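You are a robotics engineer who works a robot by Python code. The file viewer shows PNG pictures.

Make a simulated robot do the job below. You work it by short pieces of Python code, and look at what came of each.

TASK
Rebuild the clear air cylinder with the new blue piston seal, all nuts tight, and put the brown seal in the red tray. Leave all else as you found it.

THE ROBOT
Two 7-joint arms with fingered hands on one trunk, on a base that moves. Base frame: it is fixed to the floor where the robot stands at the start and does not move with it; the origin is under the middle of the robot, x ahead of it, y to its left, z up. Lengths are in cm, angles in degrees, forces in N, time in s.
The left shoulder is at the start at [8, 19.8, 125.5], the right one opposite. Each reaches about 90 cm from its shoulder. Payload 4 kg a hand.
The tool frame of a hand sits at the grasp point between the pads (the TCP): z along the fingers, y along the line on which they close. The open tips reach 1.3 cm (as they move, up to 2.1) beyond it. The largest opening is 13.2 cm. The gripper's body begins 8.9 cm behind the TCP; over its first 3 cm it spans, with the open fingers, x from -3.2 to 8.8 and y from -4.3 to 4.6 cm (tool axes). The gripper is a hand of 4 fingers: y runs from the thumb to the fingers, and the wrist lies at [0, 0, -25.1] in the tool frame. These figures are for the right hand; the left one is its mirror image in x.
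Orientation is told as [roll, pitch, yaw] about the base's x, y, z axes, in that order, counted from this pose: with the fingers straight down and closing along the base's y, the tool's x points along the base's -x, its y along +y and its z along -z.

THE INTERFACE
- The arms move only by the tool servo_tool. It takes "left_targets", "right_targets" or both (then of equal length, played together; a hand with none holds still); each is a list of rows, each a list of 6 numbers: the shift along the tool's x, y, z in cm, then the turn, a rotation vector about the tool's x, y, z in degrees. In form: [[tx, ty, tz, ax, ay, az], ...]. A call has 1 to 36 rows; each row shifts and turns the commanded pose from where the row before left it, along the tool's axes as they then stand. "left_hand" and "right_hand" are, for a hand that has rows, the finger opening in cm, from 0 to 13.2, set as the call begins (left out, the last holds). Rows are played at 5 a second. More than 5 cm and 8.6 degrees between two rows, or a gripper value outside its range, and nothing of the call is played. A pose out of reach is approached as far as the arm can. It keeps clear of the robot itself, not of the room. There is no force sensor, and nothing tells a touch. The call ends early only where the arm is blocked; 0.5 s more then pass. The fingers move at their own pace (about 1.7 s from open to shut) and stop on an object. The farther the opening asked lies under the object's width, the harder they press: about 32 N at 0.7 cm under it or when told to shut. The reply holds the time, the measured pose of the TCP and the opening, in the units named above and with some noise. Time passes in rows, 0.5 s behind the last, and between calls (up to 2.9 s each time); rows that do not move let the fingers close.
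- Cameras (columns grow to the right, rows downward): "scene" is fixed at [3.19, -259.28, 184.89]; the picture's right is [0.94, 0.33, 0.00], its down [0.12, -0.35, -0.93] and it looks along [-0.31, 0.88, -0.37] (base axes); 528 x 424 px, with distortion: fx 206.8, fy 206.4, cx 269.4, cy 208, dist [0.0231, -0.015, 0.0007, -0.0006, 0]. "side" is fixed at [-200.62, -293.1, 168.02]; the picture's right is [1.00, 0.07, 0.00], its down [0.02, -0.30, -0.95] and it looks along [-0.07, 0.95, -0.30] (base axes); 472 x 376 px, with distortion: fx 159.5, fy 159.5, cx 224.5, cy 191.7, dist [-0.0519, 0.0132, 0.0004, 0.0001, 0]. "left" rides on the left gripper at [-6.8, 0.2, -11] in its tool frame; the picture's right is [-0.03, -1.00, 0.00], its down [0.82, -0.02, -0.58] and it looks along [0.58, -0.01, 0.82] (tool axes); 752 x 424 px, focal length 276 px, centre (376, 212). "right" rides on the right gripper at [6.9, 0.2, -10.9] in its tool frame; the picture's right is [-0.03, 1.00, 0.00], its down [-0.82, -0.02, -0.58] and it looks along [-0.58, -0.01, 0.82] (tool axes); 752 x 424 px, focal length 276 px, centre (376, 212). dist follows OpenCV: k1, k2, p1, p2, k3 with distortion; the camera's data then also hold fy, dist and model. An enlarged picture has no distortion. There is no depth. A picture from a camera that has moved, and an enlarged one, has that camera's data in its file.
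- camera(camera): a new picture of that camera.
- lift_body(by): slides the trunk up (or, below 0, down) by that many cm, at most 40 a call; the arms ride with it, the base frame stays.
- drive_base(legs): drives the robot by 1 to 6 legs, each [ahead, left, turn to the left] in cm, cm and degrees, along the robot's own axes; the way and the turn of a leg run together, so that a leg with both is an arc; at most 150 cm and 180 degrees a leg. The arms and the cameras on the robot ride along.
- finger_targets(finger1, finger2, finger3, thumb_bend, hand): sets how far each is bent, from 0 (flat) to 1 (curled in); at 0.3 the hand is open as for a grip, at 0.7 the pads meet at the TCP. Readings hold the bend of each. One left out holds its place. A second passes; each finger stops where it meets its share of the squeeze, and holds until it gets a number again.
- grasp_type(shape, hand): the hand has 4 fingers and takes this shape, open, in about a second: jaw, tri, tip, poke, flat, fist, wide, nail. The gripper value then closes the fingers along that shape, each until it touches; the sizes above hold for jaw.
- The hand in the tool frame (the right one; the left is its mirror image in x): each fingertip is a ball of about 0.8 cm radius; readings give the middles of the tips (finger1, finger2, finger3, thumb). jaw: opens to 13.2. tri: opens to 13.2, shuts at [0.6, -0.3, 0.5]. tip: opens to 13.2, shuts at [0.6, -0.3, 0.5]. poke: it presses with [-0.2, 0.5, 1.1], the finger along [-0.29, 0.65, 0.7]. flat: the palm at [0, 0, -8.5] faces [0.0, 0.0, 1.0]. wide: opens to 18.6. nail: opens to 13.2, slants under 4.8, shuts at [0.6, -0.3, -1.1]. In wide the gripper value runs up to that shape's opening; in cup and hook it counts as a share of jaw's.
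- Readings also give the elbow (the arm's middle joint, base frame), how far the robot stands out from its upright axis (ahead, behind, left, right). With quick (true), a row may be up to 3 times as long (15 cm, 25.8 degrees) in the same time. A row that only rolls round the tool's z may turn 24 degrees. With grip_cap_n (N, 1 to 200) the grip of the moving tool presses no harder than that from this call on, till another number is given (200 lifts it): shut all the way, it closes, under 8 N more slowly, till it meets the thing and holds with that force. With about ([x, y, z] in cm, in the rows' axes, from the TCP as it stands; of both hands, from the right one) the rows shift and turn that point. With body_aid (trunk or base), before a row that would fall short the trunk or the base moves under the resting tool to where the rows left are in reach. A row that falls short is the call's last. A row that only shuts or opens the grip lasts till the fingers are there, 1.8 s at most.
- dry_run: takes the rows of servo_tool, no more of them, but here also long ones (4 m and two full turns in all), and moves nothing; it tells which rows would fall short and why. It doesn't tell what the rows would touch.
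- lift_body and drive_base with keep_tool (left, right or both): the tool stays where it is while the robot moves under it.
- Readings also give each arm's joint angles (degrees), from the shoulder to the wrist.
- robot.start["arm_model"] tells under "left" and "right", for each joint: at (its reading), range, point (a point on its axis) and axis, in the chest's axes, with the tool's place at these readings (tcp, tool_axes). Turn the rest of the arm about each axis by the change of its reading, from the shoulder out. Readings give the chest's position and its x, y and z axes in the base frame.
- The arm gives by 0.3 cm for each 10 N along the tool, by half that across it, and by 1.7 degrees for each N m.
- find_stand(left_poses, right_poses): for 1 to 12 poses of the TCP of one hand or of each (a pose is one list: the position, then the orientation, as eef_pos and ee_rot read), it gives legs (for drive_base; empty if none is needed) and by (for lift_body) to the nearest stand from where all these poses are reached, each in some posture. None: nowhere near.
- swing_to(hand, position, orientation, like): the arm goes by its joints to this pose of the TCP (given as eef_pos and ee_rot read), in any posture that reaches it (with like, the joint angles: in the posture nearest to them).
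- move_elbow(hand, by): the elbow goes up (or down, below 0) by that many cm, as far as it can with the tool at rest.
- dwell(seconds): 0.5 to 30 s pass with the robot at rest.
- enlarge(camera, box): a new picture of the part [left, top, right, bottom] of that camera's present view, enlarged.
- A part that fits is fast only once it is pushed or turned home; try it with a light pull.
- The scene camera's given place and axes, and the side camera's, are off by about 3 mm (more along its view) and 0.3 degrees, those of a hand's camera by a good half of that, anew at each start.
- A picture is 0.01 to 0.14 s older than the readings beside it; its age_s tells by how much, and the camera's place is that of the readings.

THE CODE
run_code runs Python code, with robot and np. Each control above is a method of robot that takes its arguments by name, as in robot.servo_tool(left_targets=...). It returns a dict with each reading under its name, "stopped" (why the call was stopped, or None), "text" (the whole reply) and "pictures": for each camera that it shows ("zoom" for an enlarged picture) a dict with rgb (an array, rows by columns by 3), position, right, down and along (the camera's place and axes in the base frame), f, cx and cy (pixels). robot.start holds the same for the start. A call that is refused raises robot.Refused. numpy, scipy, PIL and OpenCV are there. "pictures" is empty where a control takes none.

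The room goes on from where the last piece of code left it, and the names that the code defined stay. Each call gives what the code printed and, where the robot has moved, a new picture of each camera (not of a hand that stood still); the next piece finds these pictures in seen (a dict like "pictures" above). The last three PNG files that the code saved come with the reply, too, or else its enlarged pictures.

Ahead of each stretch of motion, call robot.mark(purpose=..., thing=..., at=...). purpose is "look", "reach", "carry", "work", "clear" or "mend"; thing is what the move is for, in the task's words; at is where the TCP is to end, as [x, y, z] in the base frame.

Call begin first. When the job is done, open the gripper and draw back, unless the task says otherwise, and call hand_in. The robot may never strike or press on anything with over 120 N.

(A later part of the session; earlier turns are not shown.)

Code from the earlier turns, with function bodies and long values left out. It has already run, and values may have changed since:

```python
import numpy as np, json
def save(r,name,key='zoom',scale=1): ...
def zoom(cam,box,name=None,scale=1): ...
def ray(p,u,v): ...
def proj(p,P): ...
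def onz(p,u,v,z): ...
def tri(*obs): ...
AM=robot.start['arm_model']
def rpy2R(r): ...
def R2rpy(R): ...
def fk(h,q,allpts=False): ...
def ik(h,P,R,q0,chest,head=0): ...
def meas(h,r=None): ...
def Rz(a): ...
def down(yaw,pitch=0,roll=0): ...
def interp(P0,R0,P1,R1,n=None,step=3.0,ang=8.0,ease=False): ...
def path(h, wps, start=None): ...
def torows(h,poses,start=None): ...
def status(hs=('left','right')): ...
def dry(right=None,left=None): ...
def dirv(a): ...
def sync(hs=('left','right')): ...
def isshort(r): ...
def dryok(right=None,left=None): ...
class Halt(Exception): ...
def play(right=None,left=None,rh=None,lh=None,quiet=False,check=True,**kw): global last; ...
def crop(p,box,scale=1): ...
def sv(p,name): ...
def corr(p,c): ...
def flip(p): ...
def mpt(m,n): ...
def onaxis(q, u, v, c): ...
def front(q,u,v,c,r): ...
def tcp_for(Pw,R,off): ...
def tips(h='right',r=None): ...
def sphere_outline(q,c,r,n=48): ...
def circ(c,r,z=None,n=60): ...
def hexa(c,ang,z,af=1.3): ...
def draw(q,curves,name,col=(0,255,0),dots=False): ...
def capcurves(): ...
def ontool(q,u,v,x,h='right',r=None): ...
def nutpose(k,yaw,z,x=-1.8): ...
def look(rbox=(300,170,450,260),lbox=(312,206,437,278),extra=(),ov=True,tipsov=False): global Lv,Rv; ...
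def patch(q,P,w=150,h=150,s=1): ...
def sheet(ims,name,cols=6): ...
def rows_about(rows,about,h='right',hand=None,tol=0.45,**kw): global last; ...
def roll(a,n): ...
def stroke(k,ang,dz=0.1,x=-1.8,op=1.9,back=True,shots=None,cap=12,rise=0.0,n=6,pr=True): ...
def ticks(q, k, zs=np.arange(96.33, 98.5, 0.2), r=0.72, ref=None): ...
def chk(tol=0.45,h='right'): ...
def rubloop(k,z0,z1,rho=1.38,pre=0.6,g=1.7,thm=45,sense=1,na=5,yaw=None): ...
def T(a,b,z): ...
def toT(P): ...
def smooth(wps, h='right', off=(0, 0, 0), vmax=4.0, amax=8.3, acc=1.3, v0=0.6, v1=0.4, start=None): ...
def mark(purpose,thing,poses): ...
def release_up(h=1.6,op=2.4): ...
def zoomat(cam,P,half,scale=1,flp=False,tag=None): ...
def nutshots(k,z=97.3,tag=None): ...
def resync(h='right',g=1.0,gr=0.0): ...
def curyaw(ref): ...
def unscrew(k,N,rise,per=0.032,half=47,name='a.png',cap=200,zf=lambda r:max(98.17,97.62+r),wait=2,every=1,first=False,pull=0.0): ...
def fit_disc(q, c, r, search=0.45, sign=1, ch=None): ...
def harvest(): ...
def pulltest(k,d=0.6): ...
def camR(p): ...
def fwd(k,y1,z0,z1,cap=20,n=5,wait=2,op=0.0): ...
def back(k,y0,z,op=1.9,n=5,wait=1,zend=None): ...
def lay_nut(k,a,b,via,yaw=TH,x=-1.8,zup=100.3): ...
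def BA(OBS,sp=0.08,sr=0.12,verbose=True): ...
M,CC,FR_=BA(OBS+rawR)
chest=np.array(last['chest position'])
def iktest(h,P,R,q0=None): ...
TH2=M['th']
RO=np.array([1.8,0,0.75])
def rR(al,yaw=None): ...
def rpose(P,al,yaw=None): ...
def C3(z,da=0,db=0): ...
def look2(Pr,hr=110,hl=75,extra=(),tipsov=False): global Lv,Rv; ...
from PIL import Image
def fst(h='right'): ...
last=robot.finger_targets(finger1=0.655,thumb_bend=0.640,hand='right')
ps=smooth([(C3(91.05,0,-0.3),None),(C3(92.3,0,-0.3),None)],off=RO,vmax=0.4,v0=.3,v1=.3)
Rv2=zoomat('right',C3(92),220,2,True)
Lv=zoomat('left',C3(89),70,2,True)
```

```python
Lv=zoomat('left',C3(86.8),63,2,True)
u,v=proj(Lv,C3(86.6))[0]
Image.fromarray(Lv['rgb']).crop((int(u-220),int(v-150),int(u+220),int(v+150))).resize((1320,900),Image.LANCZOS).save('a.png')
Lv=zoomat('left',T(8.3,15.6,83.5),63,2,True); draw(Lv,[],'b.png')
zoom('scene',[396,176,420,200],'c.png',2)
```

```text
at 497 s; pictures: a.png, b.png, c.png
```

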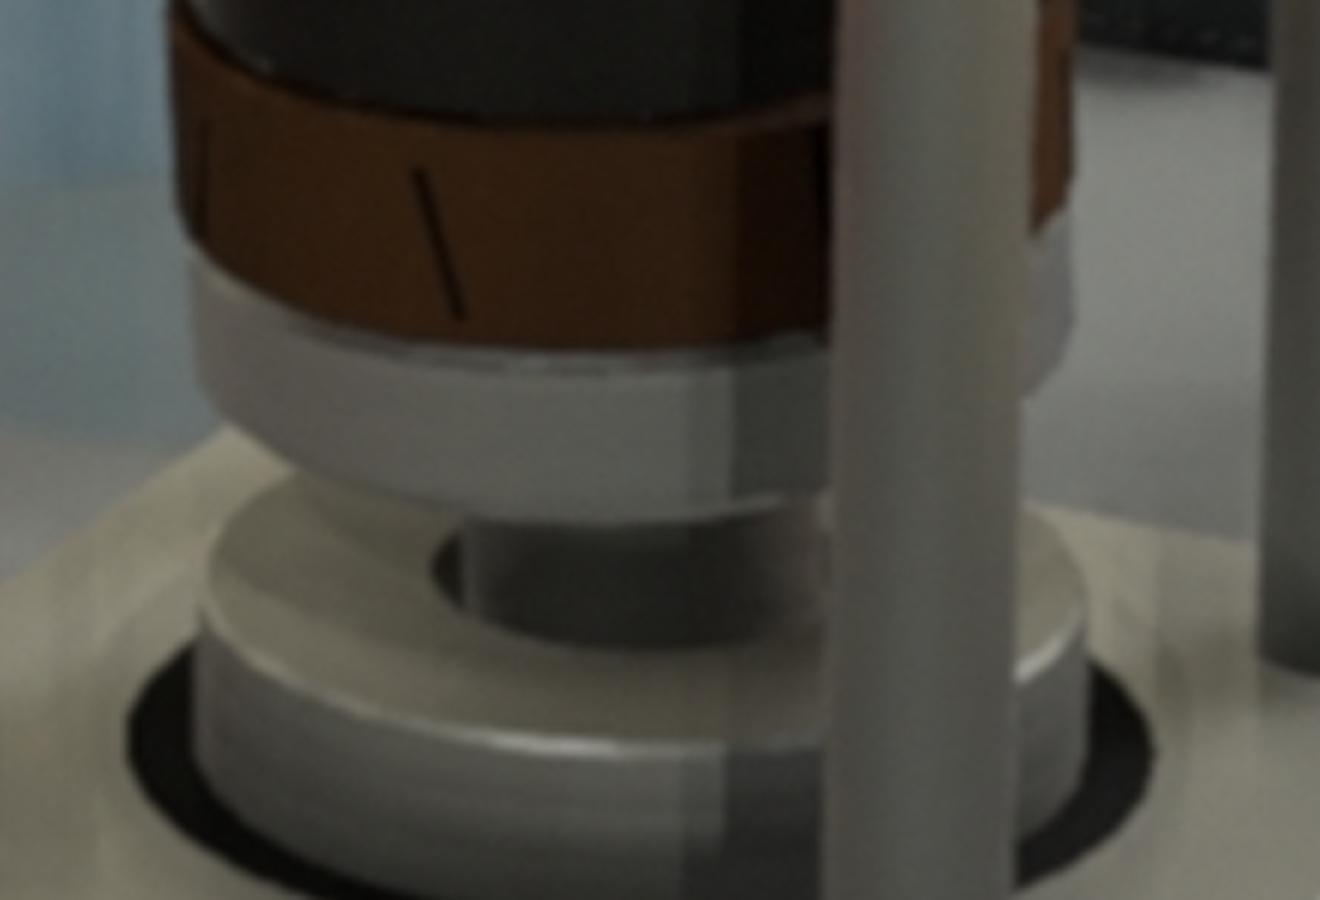

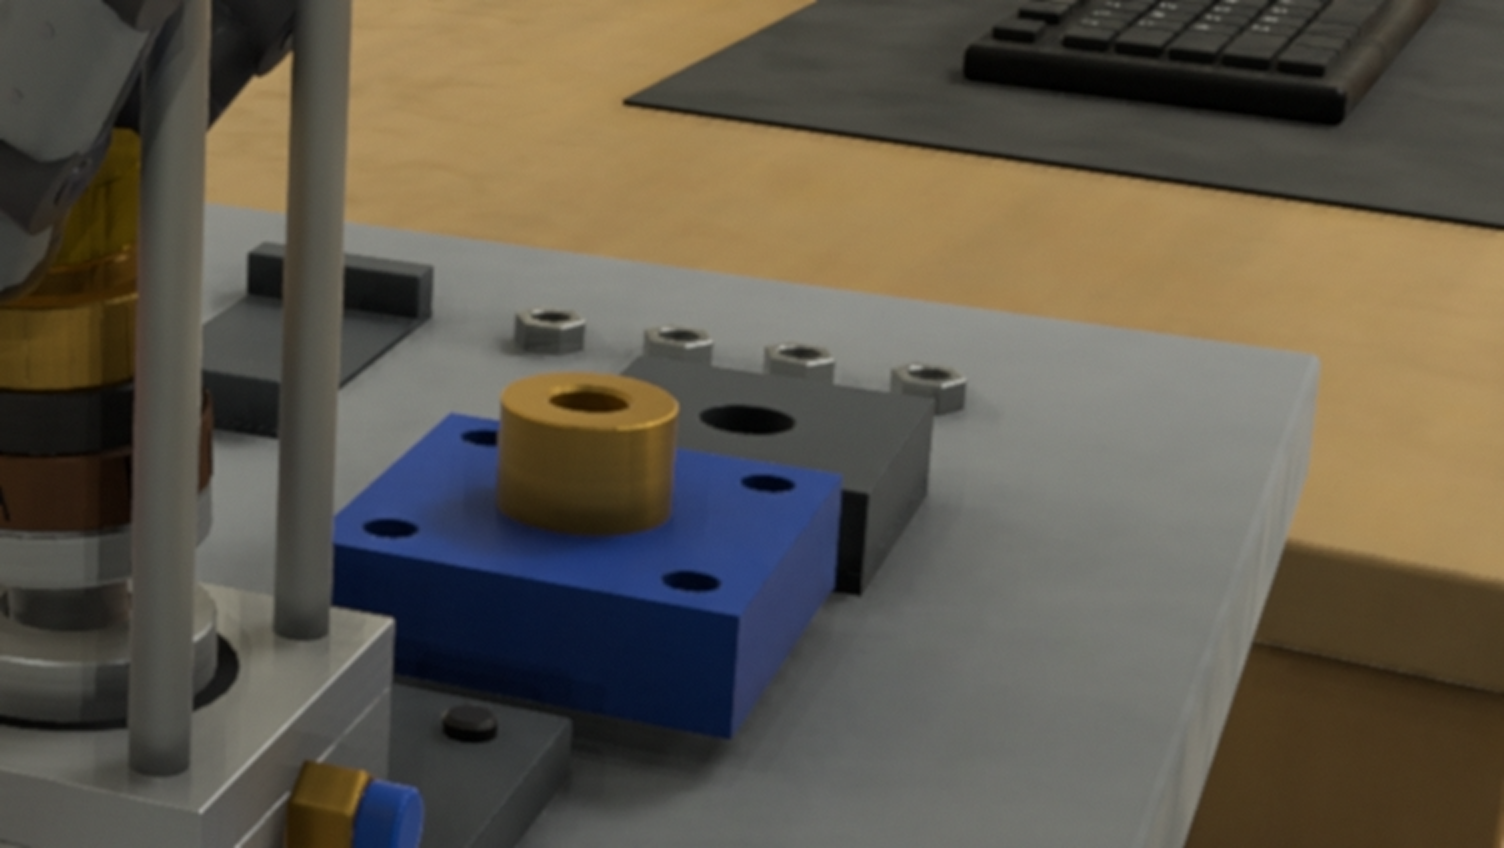

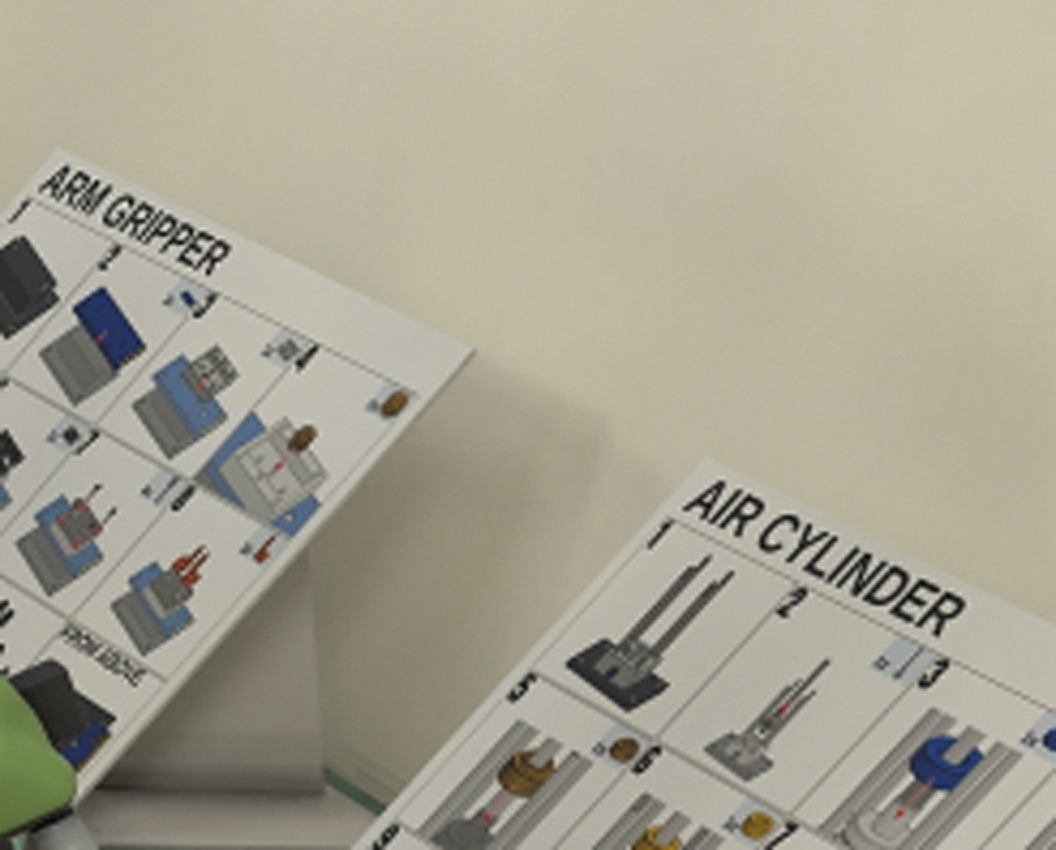

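```python
ps=smooth([(C3(91.0,0,-0.45),None)],off=RO,vmax=0.5,v0=.4,v1=.3)
mark('mend','piston rod',ps)
play(right=ps)
mark('clear','yellow ring',ps)
play(right=[(rpose(C3(91.1),30))],rh=7.0)
fst()
Rv2=zoomat('right',C3(92),220,2,True); draw(Rv2,[np.array([C3(86),C3(100.6)])],'c.png')
Lv=zoomat('left',C3(89),70,2,True); draw(Lv,[],'b.png')
```

```text
right t 498.2 pos [63.74  7.81 92.78] rot [0.1, -29.8, 16.2] open 2.14 err [0.01 0.06 0.23] [0.03 0.22 0.13] q [-30.7, -2.3, 24.1, 81.5, 137.6, 92.2, 93.0]
right t 498.8 pos [63.67  8.17 92.78] rot [0.0, -29.8, 16.2] open 3.78 err [ 0.07 -0.02  0.13] [-0.06  0.19  0.08] q [-31.3, -1.8, 24.0, 81.0, 137.3, 92.4, 93.4]
open 3.78 bend [0.58, 0.49, 0.48, 0.63] tips [[1.82, 2.5, 1.01], [-1.84, 4.24, 0.48], [-1.83, -4.4, 0.53], [1.76, -1.34, 0.15]]
right t 498.8 pos [63.67  8.17 92.78] rot [0.0, -29.8, 16.2] open 3.78 err [ 0.07 -0.02  0.13] [-0.06  0.19  0.08] q [-31.3, -1.8, 24.0, 81.0, 137.3, 92.4, 93.4]
at 499 s; pictures: scene, right, side, c.png, b.png
```

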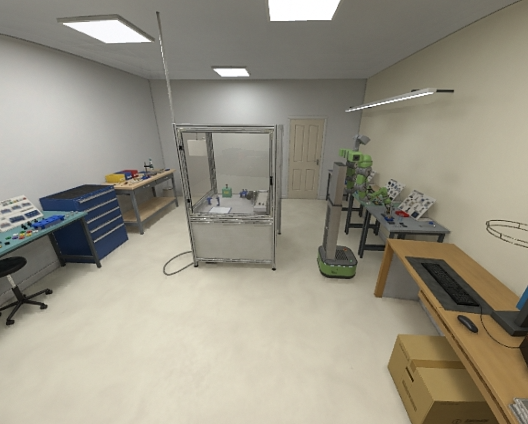

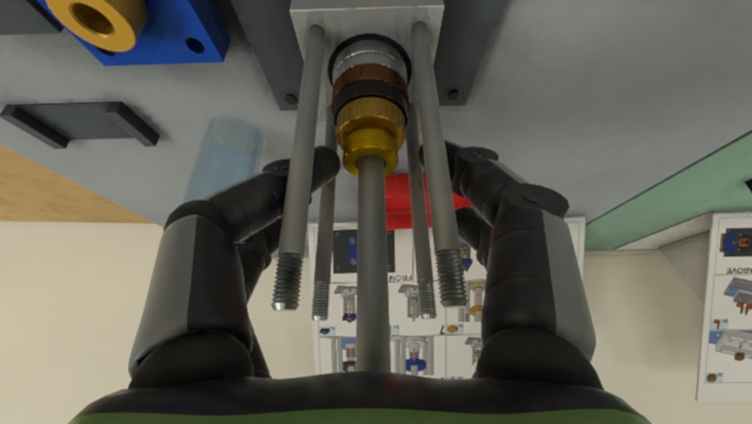

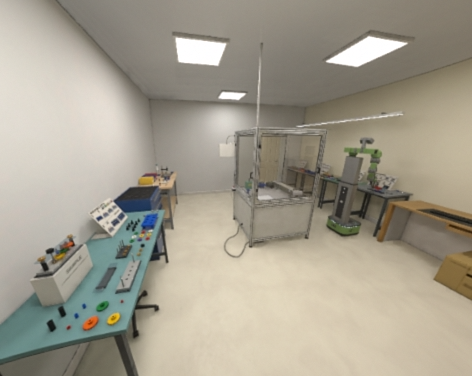

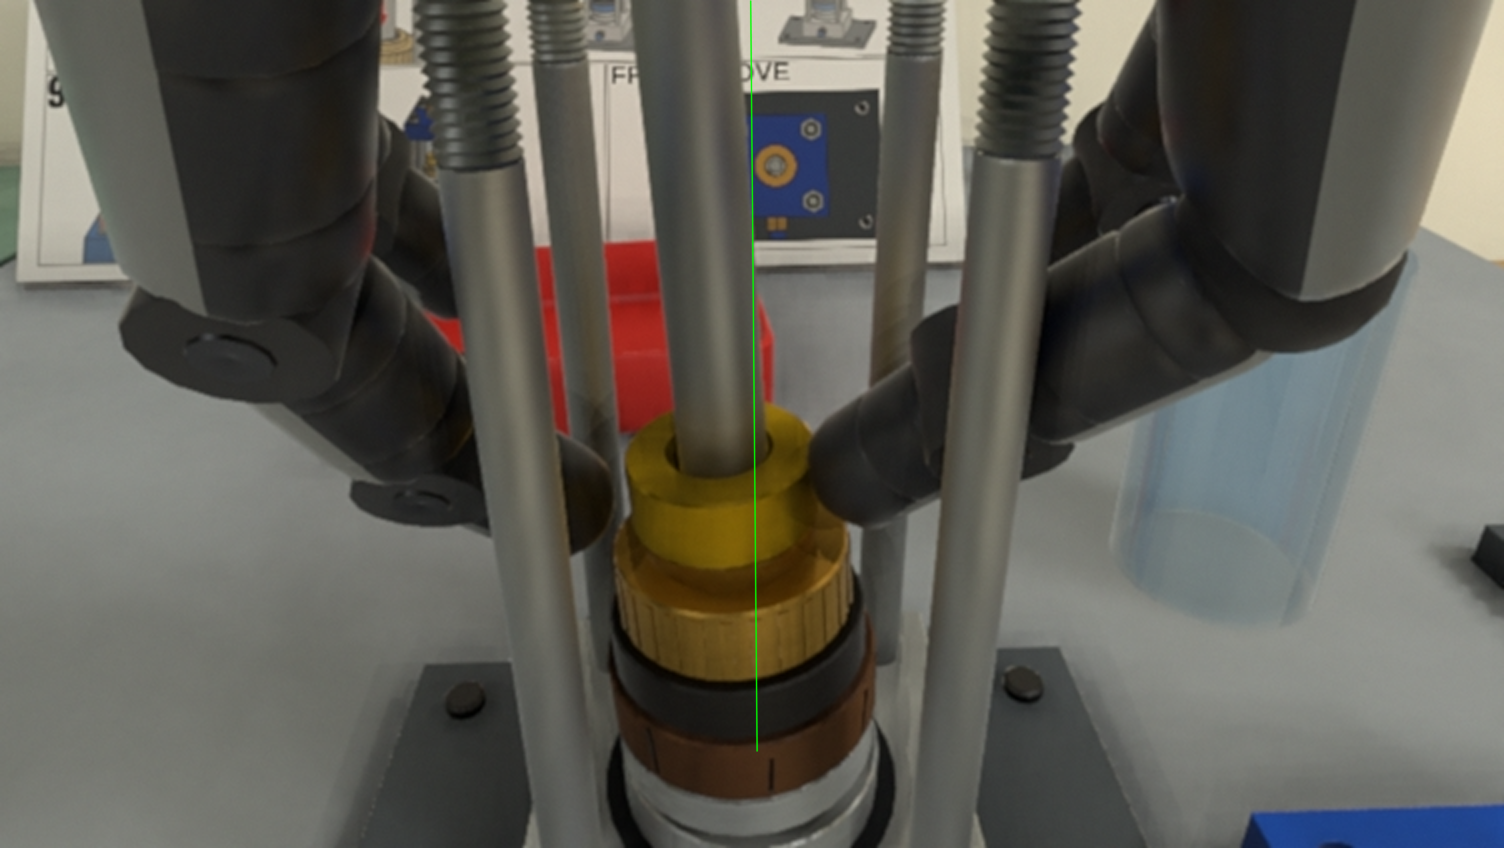

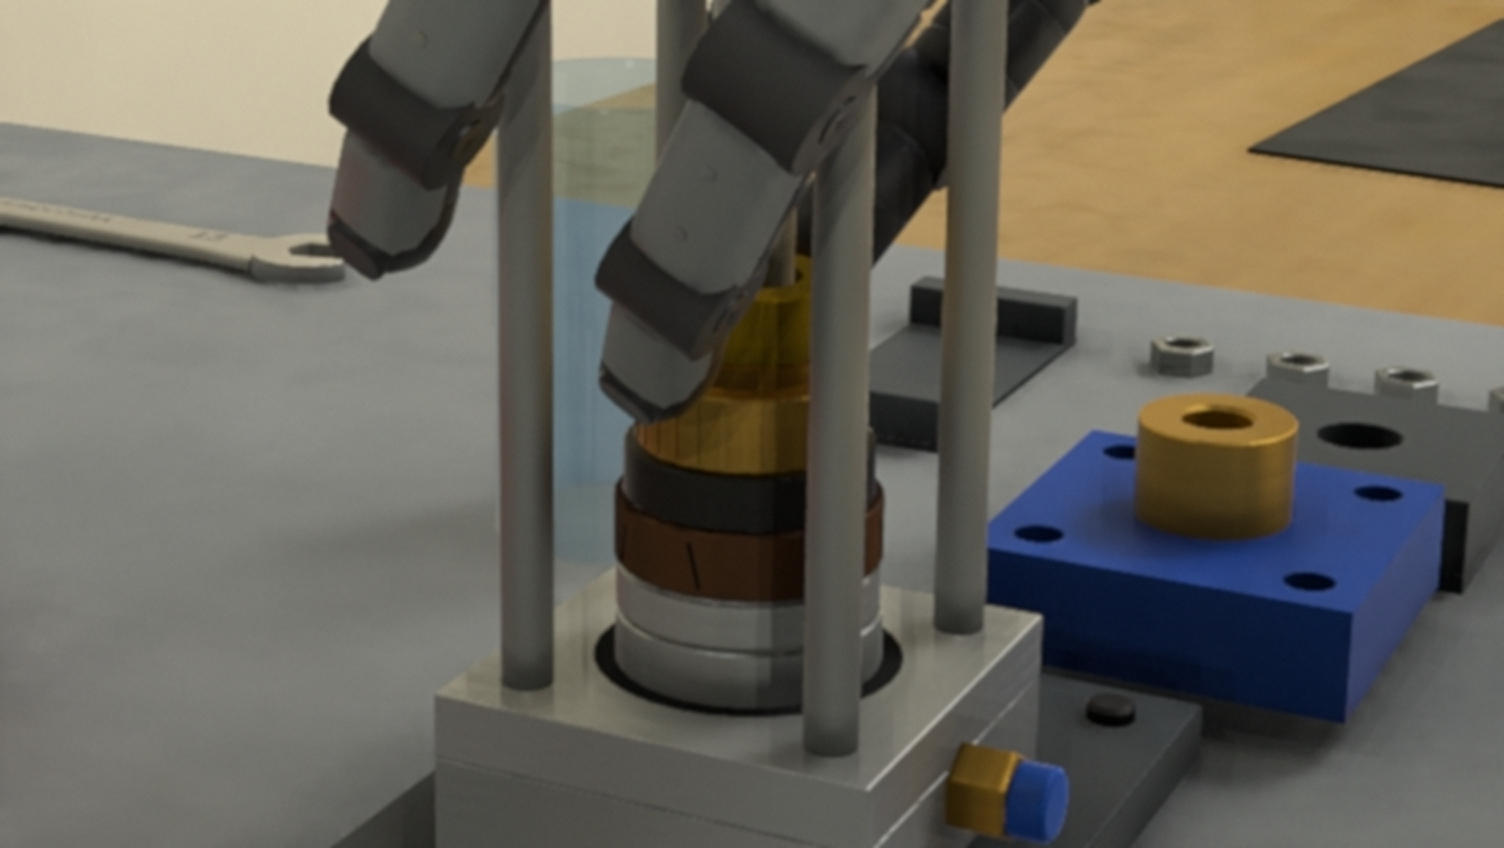

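```python
def refresh():
    global last
    r=robot.camera(camera='right')
    if 'right_eef_pos' in r: last=r
    return r
r=refresh(); print([k for k in r.keys()][:40]); fst()
Rv=zoomat('right',C3(92),220,2,True); draw(Rv,[np.array([C3(86),C3(100.6)])],'c.png')
Lv=zoomat('left',T(8.3,15.6,83.5),63,2,True)
ul,sl=fit_disc(Lv,T(8.3,15.6,83.5),0.92,search=1.0,sign=-1); print('L',toT(onz(Lv,ul,83.5)).round(2),sl)
draw(Lv,[circ(onz(Lv,ul,83.5),0.92)],'b.png')
print(proj(corr(r['pictures']['right'],CC['right']),T(8.3,15.6,83.5)))
print(last['chest position'])
```

```text
['stopped', 'text', 'taken', 'pictures']
open 3.78 bend [0.58, 0.49, 0.48, 0.63] tips [[1.82, 2.5, 1.01], [-1.84, 4.24, 0.48], [-1.83, -4.4, 0.53], [1.76, -1.34, 0.15]]
right t 498.8 pos [63.67  8.17 92.78] rot [0.0, -29.8, 16.2] open 3.78 err [ 0.07 -0.02  0.13] [-0.06  0.19  0.08] q [-31.3, -1.8, 24.0, 81.0, 137.3, 92.4, 93.4]
Traceback (most recent call last):
  File "code84", line 9, in <module>
    ul,sl=fit_disc(Lv,T(8.3,15.6,83.5),0.92,search=1.0,sign=-1); print('L',toT(onz(Lv,ul,83.5)).round(2),sl)
                                                                               ~~~^^^^^^^^^^^^
TypeError: onz() missing 1 required positional argument: 'z'
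at 499 s; pictures: c.png
```

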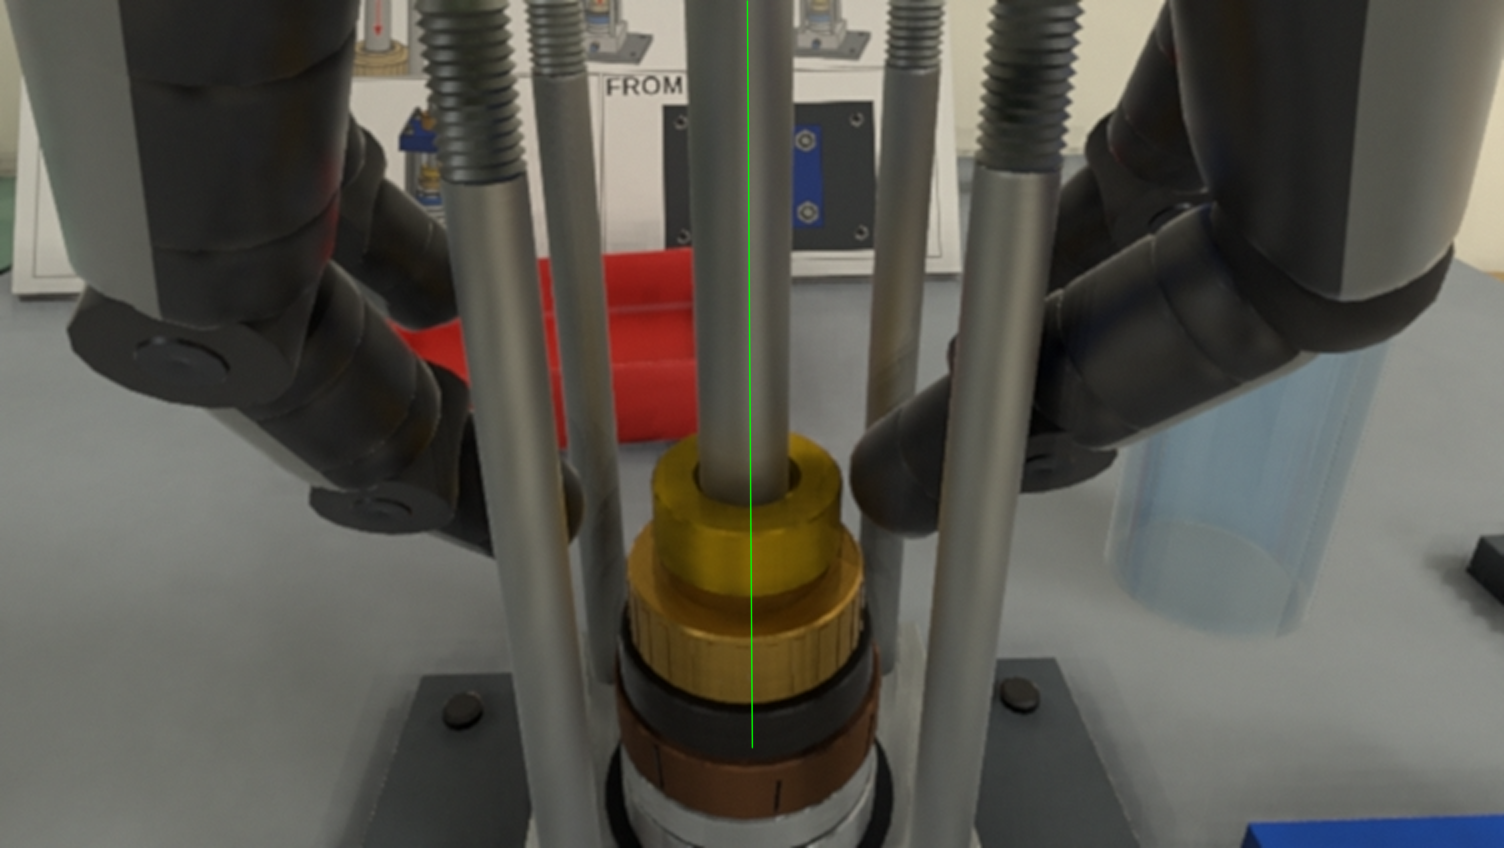

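```python
Lv=zoomat('left',T(8.3,15.6,83.5),63,2,True)
ul,sl=fit_disc(Lv,T(8.3,15.6,83.5),0.92,search=1.0,sign=-1); STL=(Lv,ul)
print('L',toT(onz(Lv,*ul,83.5)).round(2),sl)
draw(Lv,[circ(onz(Lv,*ul,83.5),0.92)],'b.png')
print(last['chest position'], chest)
chest=np.array(last['chest position'])
print(AM['right']['range'],AM['left']['range'])
SP=T(8.3,15.6,0)
for al in (30,40,50,60,70):
  for yw in (-20,0,20):
    P,R=rpose(SP+[0,0,87],al,TH2+yw); q,e=iktest('right',P,R); print('R',al,yw,q.round(0),round(e,2))
for yw in (-120,-90,-60,-30,0,30,60,90,120,150):
    R=down(TH2+yw,0); P=tcp_for(SP+[0,0,97.2],R,[1.8,0,.75]); q,e=iktest('left',P,R); print('L',yw,q.round(0),round(e,2))
```

```text
L [ 8.06 15.4  83.5 ] 0.645466788921201
[11.61, -7.73, 142.07] [ 11.7   -7.64 139.28]
[[-107.0, 107.0], [-66.0, 124.0], [-26.0, 95.0], [2.0, 147.0], [-164.0, 164.0], [-164.0, 164.0], [-172.0, 172.0]] [[-107.0, 107.0], [-66.0, 124.0], [-26.0, 95.0], [2.0, 147.0], [-164.0, 164.0], [-164.0, 164.0], [-172.0, 172.0]]
R 30 -20 [-10. -17.  22.  93. 140.  86.  97.] 0.0
R 30 0 [ -3. -19.  22.  95. 156.  80.  70.] 0.0
R 30 20 [  3.  -0. -12. 114. 164.  89.  41.] 0.9
R 40 -20 [-14. -21.  19.  96. 136.  72. 110.] 0.0
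R 40 0 [ -3. -24.  18.  99. 160.  63.  77.] 0.0
R 40 20 [ -1.  -5. -12. 118. 164.  77.  51.] 4.27
R 50 -20 [-19. -23.  14.  97. 126.  61. 126.] 0.0
R 50 0 [ -4. -27.  15. 100. 164.  44.  85.] 0.0
R 50 20 [ -7. -13. -12. 117. 164.  53.  69.] 6.68
R 60 -20 [-23. -23.  10.  95. 110.  53. 147.] 0.0
R 60 0 [ -4. -29.  12.  98. 163.  24.  97.] 0.0
R 60 20 [ 16. -58.  93.  21.  97. -35. 172.] 0.01
R 70 -20 [-27. -21.   6.  90.  89.  52. 169.] 0.0
R 70 0 [ -5. -23.  -4.  99. 122.   6. 147.] 0.01
R 70 20 [ 19. -47.  57.  52. 104. -43. 172.] 0.01
L -120 [-45.  50. -12.  65. 134. 128. 149.] 0.0
L -90 [-43.  49. -12.  68. 131. 133. 172.] 2.19
L -60 [ -43.   53.  -13.   60.  137.  124. -150.] 0.0
L -30 [ -42.   53.  -13.   60.  137.  124. -121.] 0.0
L 0 [-42.  52. -13.  61. 136. 125. -92.] 0.0
L 30 [-41.  50. -13.  65. 134. 128. -65.] 0.0
L 60 [-41.  48. -12.  69. 132. 131. -37.] 0.0
L 90 [-41.  46. -12.  72. 131. 133.  -8.] 0.0
L 120 [-42.  45. -12.  73. 130. 135.  22.] 0.0
L 150 [-43.  45. -12.  74. 130. 135.  53.] 0.0
at 499 s; pictures: b.png
```

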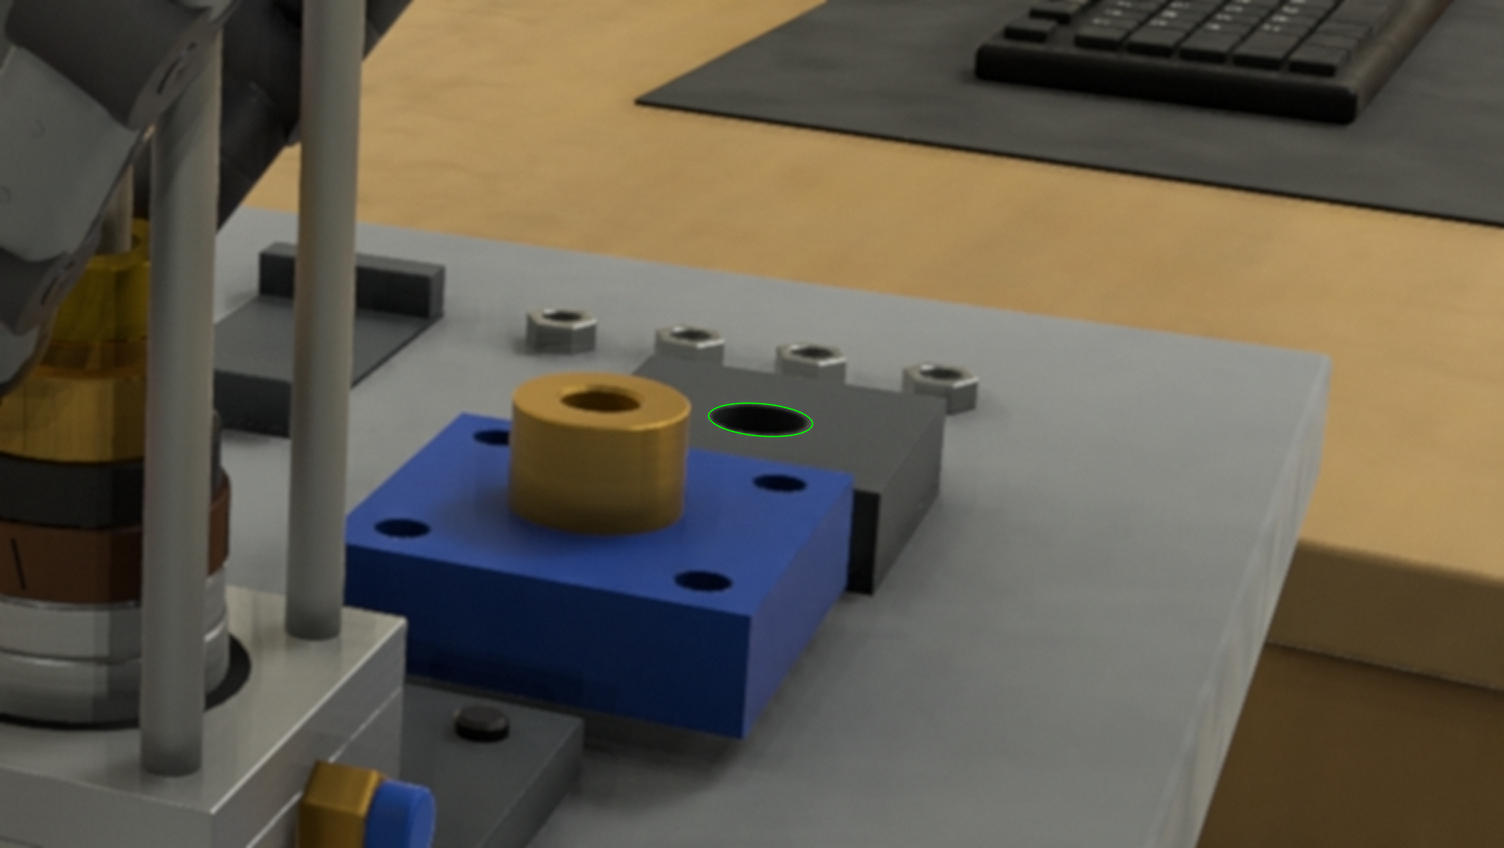

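```python
ps=smooth([(C3(99.45),None)],off=RO,vmax=2.2,v0=.3,v1=.4,acc=0.8)
mark('reach','piston rod',ps)
play(right=ps,rh=6.9,grip_cap_n=20)
fst()
print([toT(t).round(2) for t in tips()])
look2(C3(99),160,90,[np.array([C3(86),C3(100.63)])],tipsov=True)
```

```text
right t 501.1 pos [ 63.61   8.27 101.08] rot [0.0, -29.8, 16.2] open 6.94 err [0.01 0.08 0.08] [-0.06  0.19  0.08] q [-31.4, -3.1, 33.5, 85.9, 129.8, 109.4, 82.5]
open 6.94 bend [0.49, 0.49, 0.49, 0.49] tips [[1.75, 4.31, 0.42], [-1.84, 4.24, 0.48], [-1.8, -4.24, 0.46], [1.83, -4.18, 0.56]]
right t 501.1 pos [ 63.61   8.27 101.08] rot [0.0, -29.8, 16.2] open 6.94 err [0.01 0.08 0.08] [-0.06  0.19  0.08] q [-31.4, -3.1, 33.5, 85.9, 129.8, 109.4, 82.5]
[array([12.62, 39.07, 99.85]), array([ 15.77,  39.  , 101.58]), array([ 15.71,  30.52, 101.58]), array([12.61, 30.58, 99.68])]
at 501 s; pictures: scene, right, side, a.png, b.png
```

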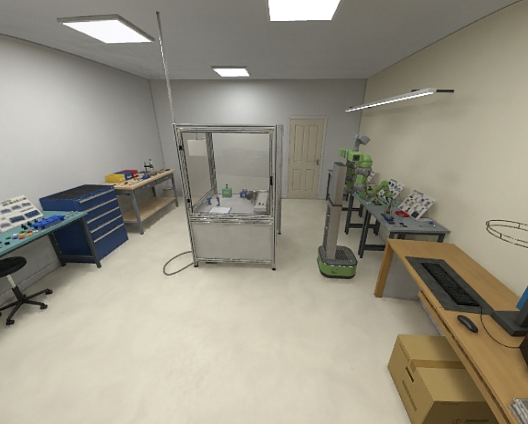

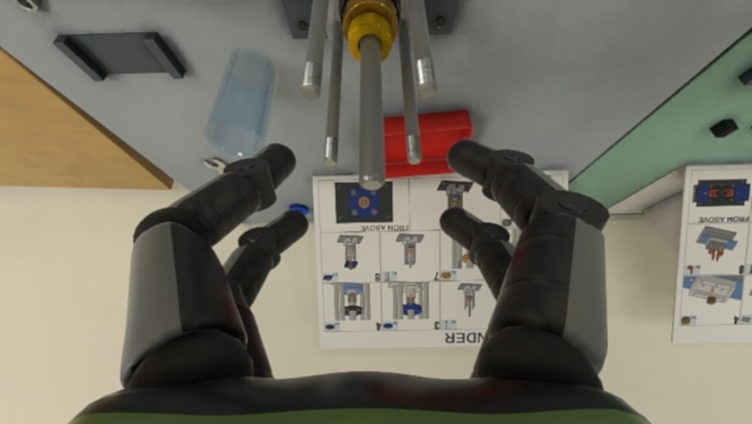

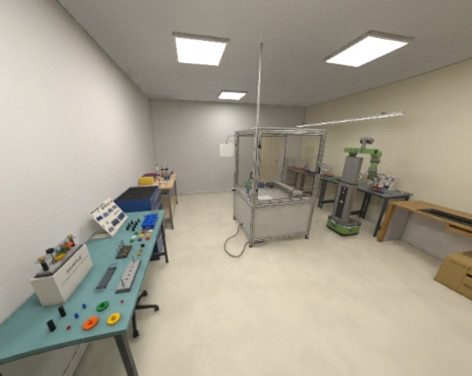

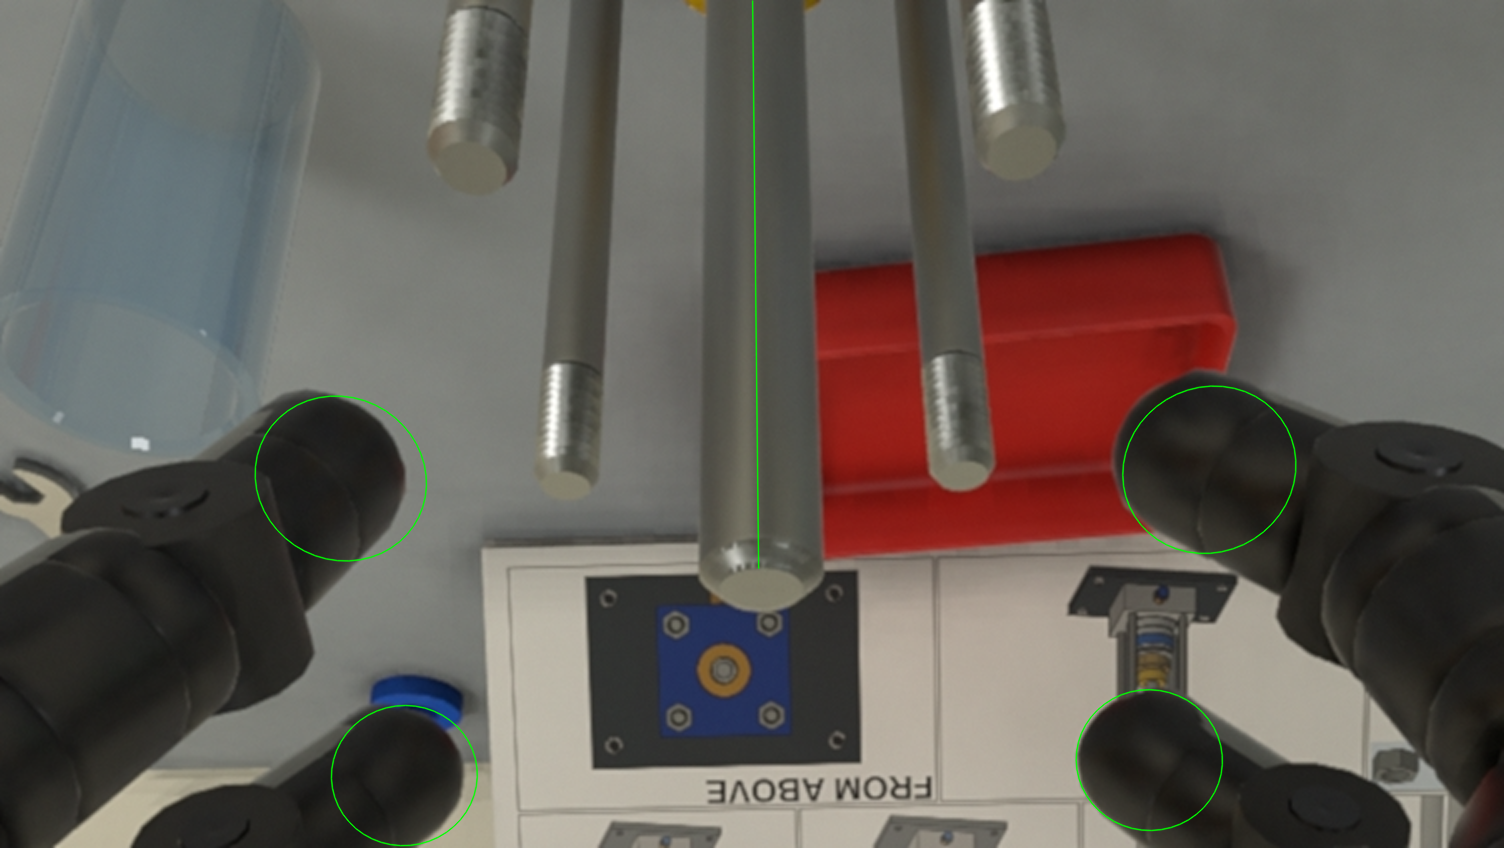

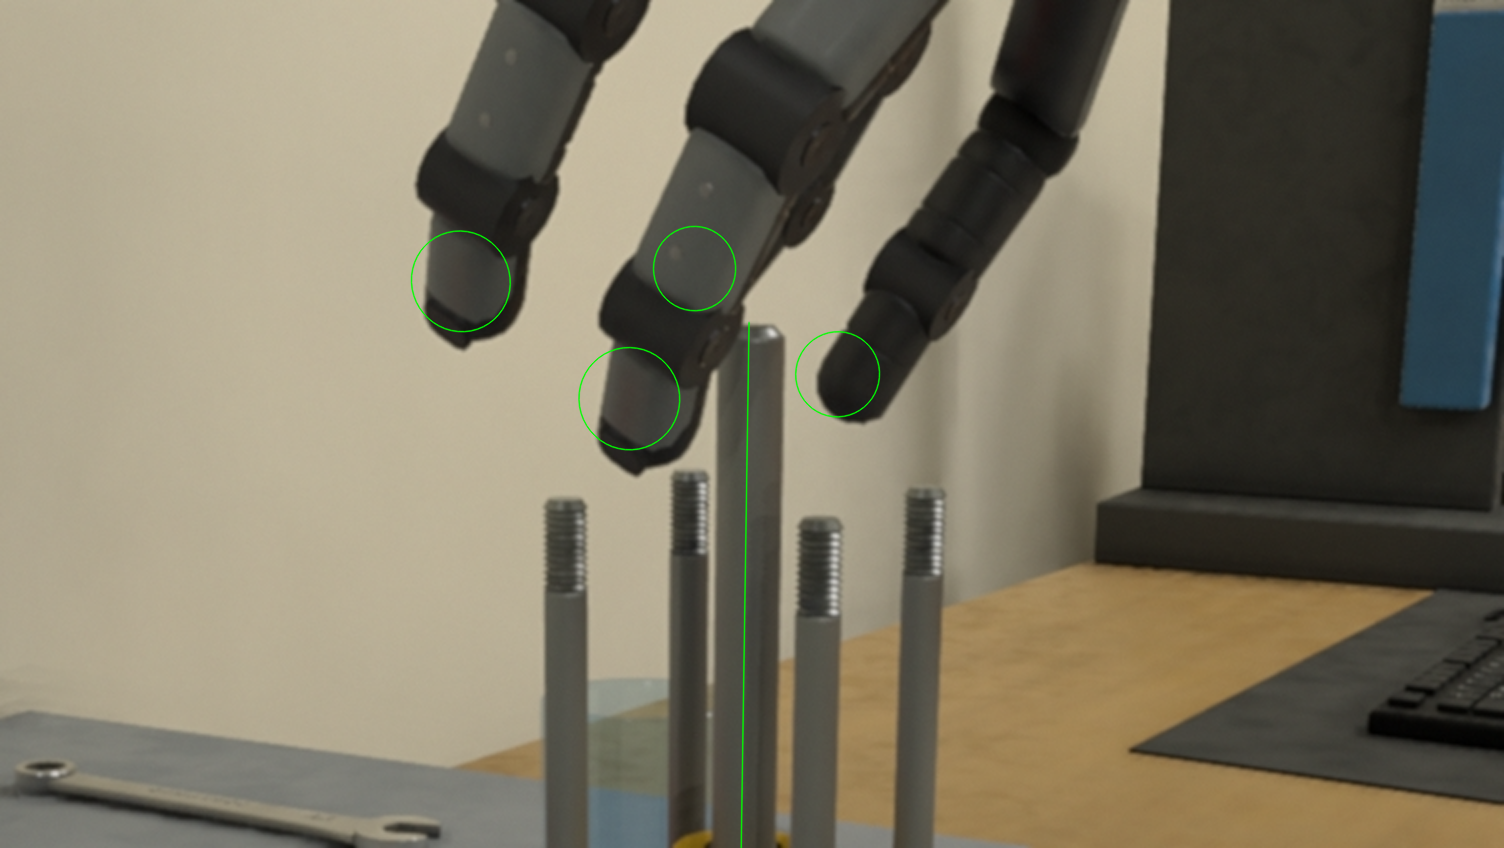

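```python
p1=rpose(C3(99.45,0.17),30)
mark('reach','piston rod',[p1])
play(right=[p1]*5,rh=0.5,grip_cap_n=20)
fst()
PISREF=zoomat('right',C3(94),130,2,True); draw(PISREF,[np.array([C3(86),C3(100.63)])],'a.png')
ps=smooth([(C3(102.5,0.17),None)],off=RO,vmax=1.0,v0=.3,v1=.5)
mark('carry','piston rod',ps)
play(right=ps)
fst()
Lv=zoomat('left',C3(95),150,2,True); draw(Lv,[np.array([C3(86),C3(103.63)])],'b.png')
Rv=zoomat('right',C3(97),130,2,True); draw(Rv,[np.array([C3(86),C3(103.63)])],'c.png')
```

```text
right t 502.6 pos [ 63.78   8.25 101.06] rot [0.0, -29.8, 16.2] open 0.65 err [0.02 0.02 0.06] [-0.06  0.19  0.08] q [-31.3, -2.9, 33.4, 85.7, 130.0, 109.2, 82.5]
open 0.65 bend [0.68, 0.71, 0.71, 0.68] tips [[1.8, 1.23, 0.51], [-1.81, 0.74, 0.25], [-1.8, -0.53, 0.28], [1.81, -1.2, 0.51]]
right t 502.6 pos [ 63.78   8.25 101.06] rot [0.0, -29.8, 16.2] open 0.65 err [0.02 0.02 0.06] [-0.06  0.19  0.08] q [-31.3, -2.9, 33.4, 85.7, 130.0, 109.2, 82.5]
right t 503.9 pos [ 63.81   8.28 104.17] rot [0.1, -30.1, 16.1] open 0.72 err [0.05 0.05 0.12] [ 0.11 -0.07  0.03] q [-31.2, -2.7, 37.2, 86.3, 126.7, 115.5, 78.0]
open 0.72 bend [0.67, 0.7, 0.71, 0.68] tips [[1.79, 1.31, 0.46], [-1.86, 0.83, 0.29], [-1.84, -0.65, 0.43], [1.83, -1.26, 0.51]]
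right t 503.9 pos [ 63.81   8.28 104.17] rot [0.1, -30.1, 16.1] open 0.72 err [0.05 0.05 0.12] [ 0.11 -0.07  0.03] q [-31.2, -2.7, 37.2, 86.3, 126.7, 115.5, 78.0]
at 504 s; pictures: scene, right, side, a.png, b.png, c.png
```

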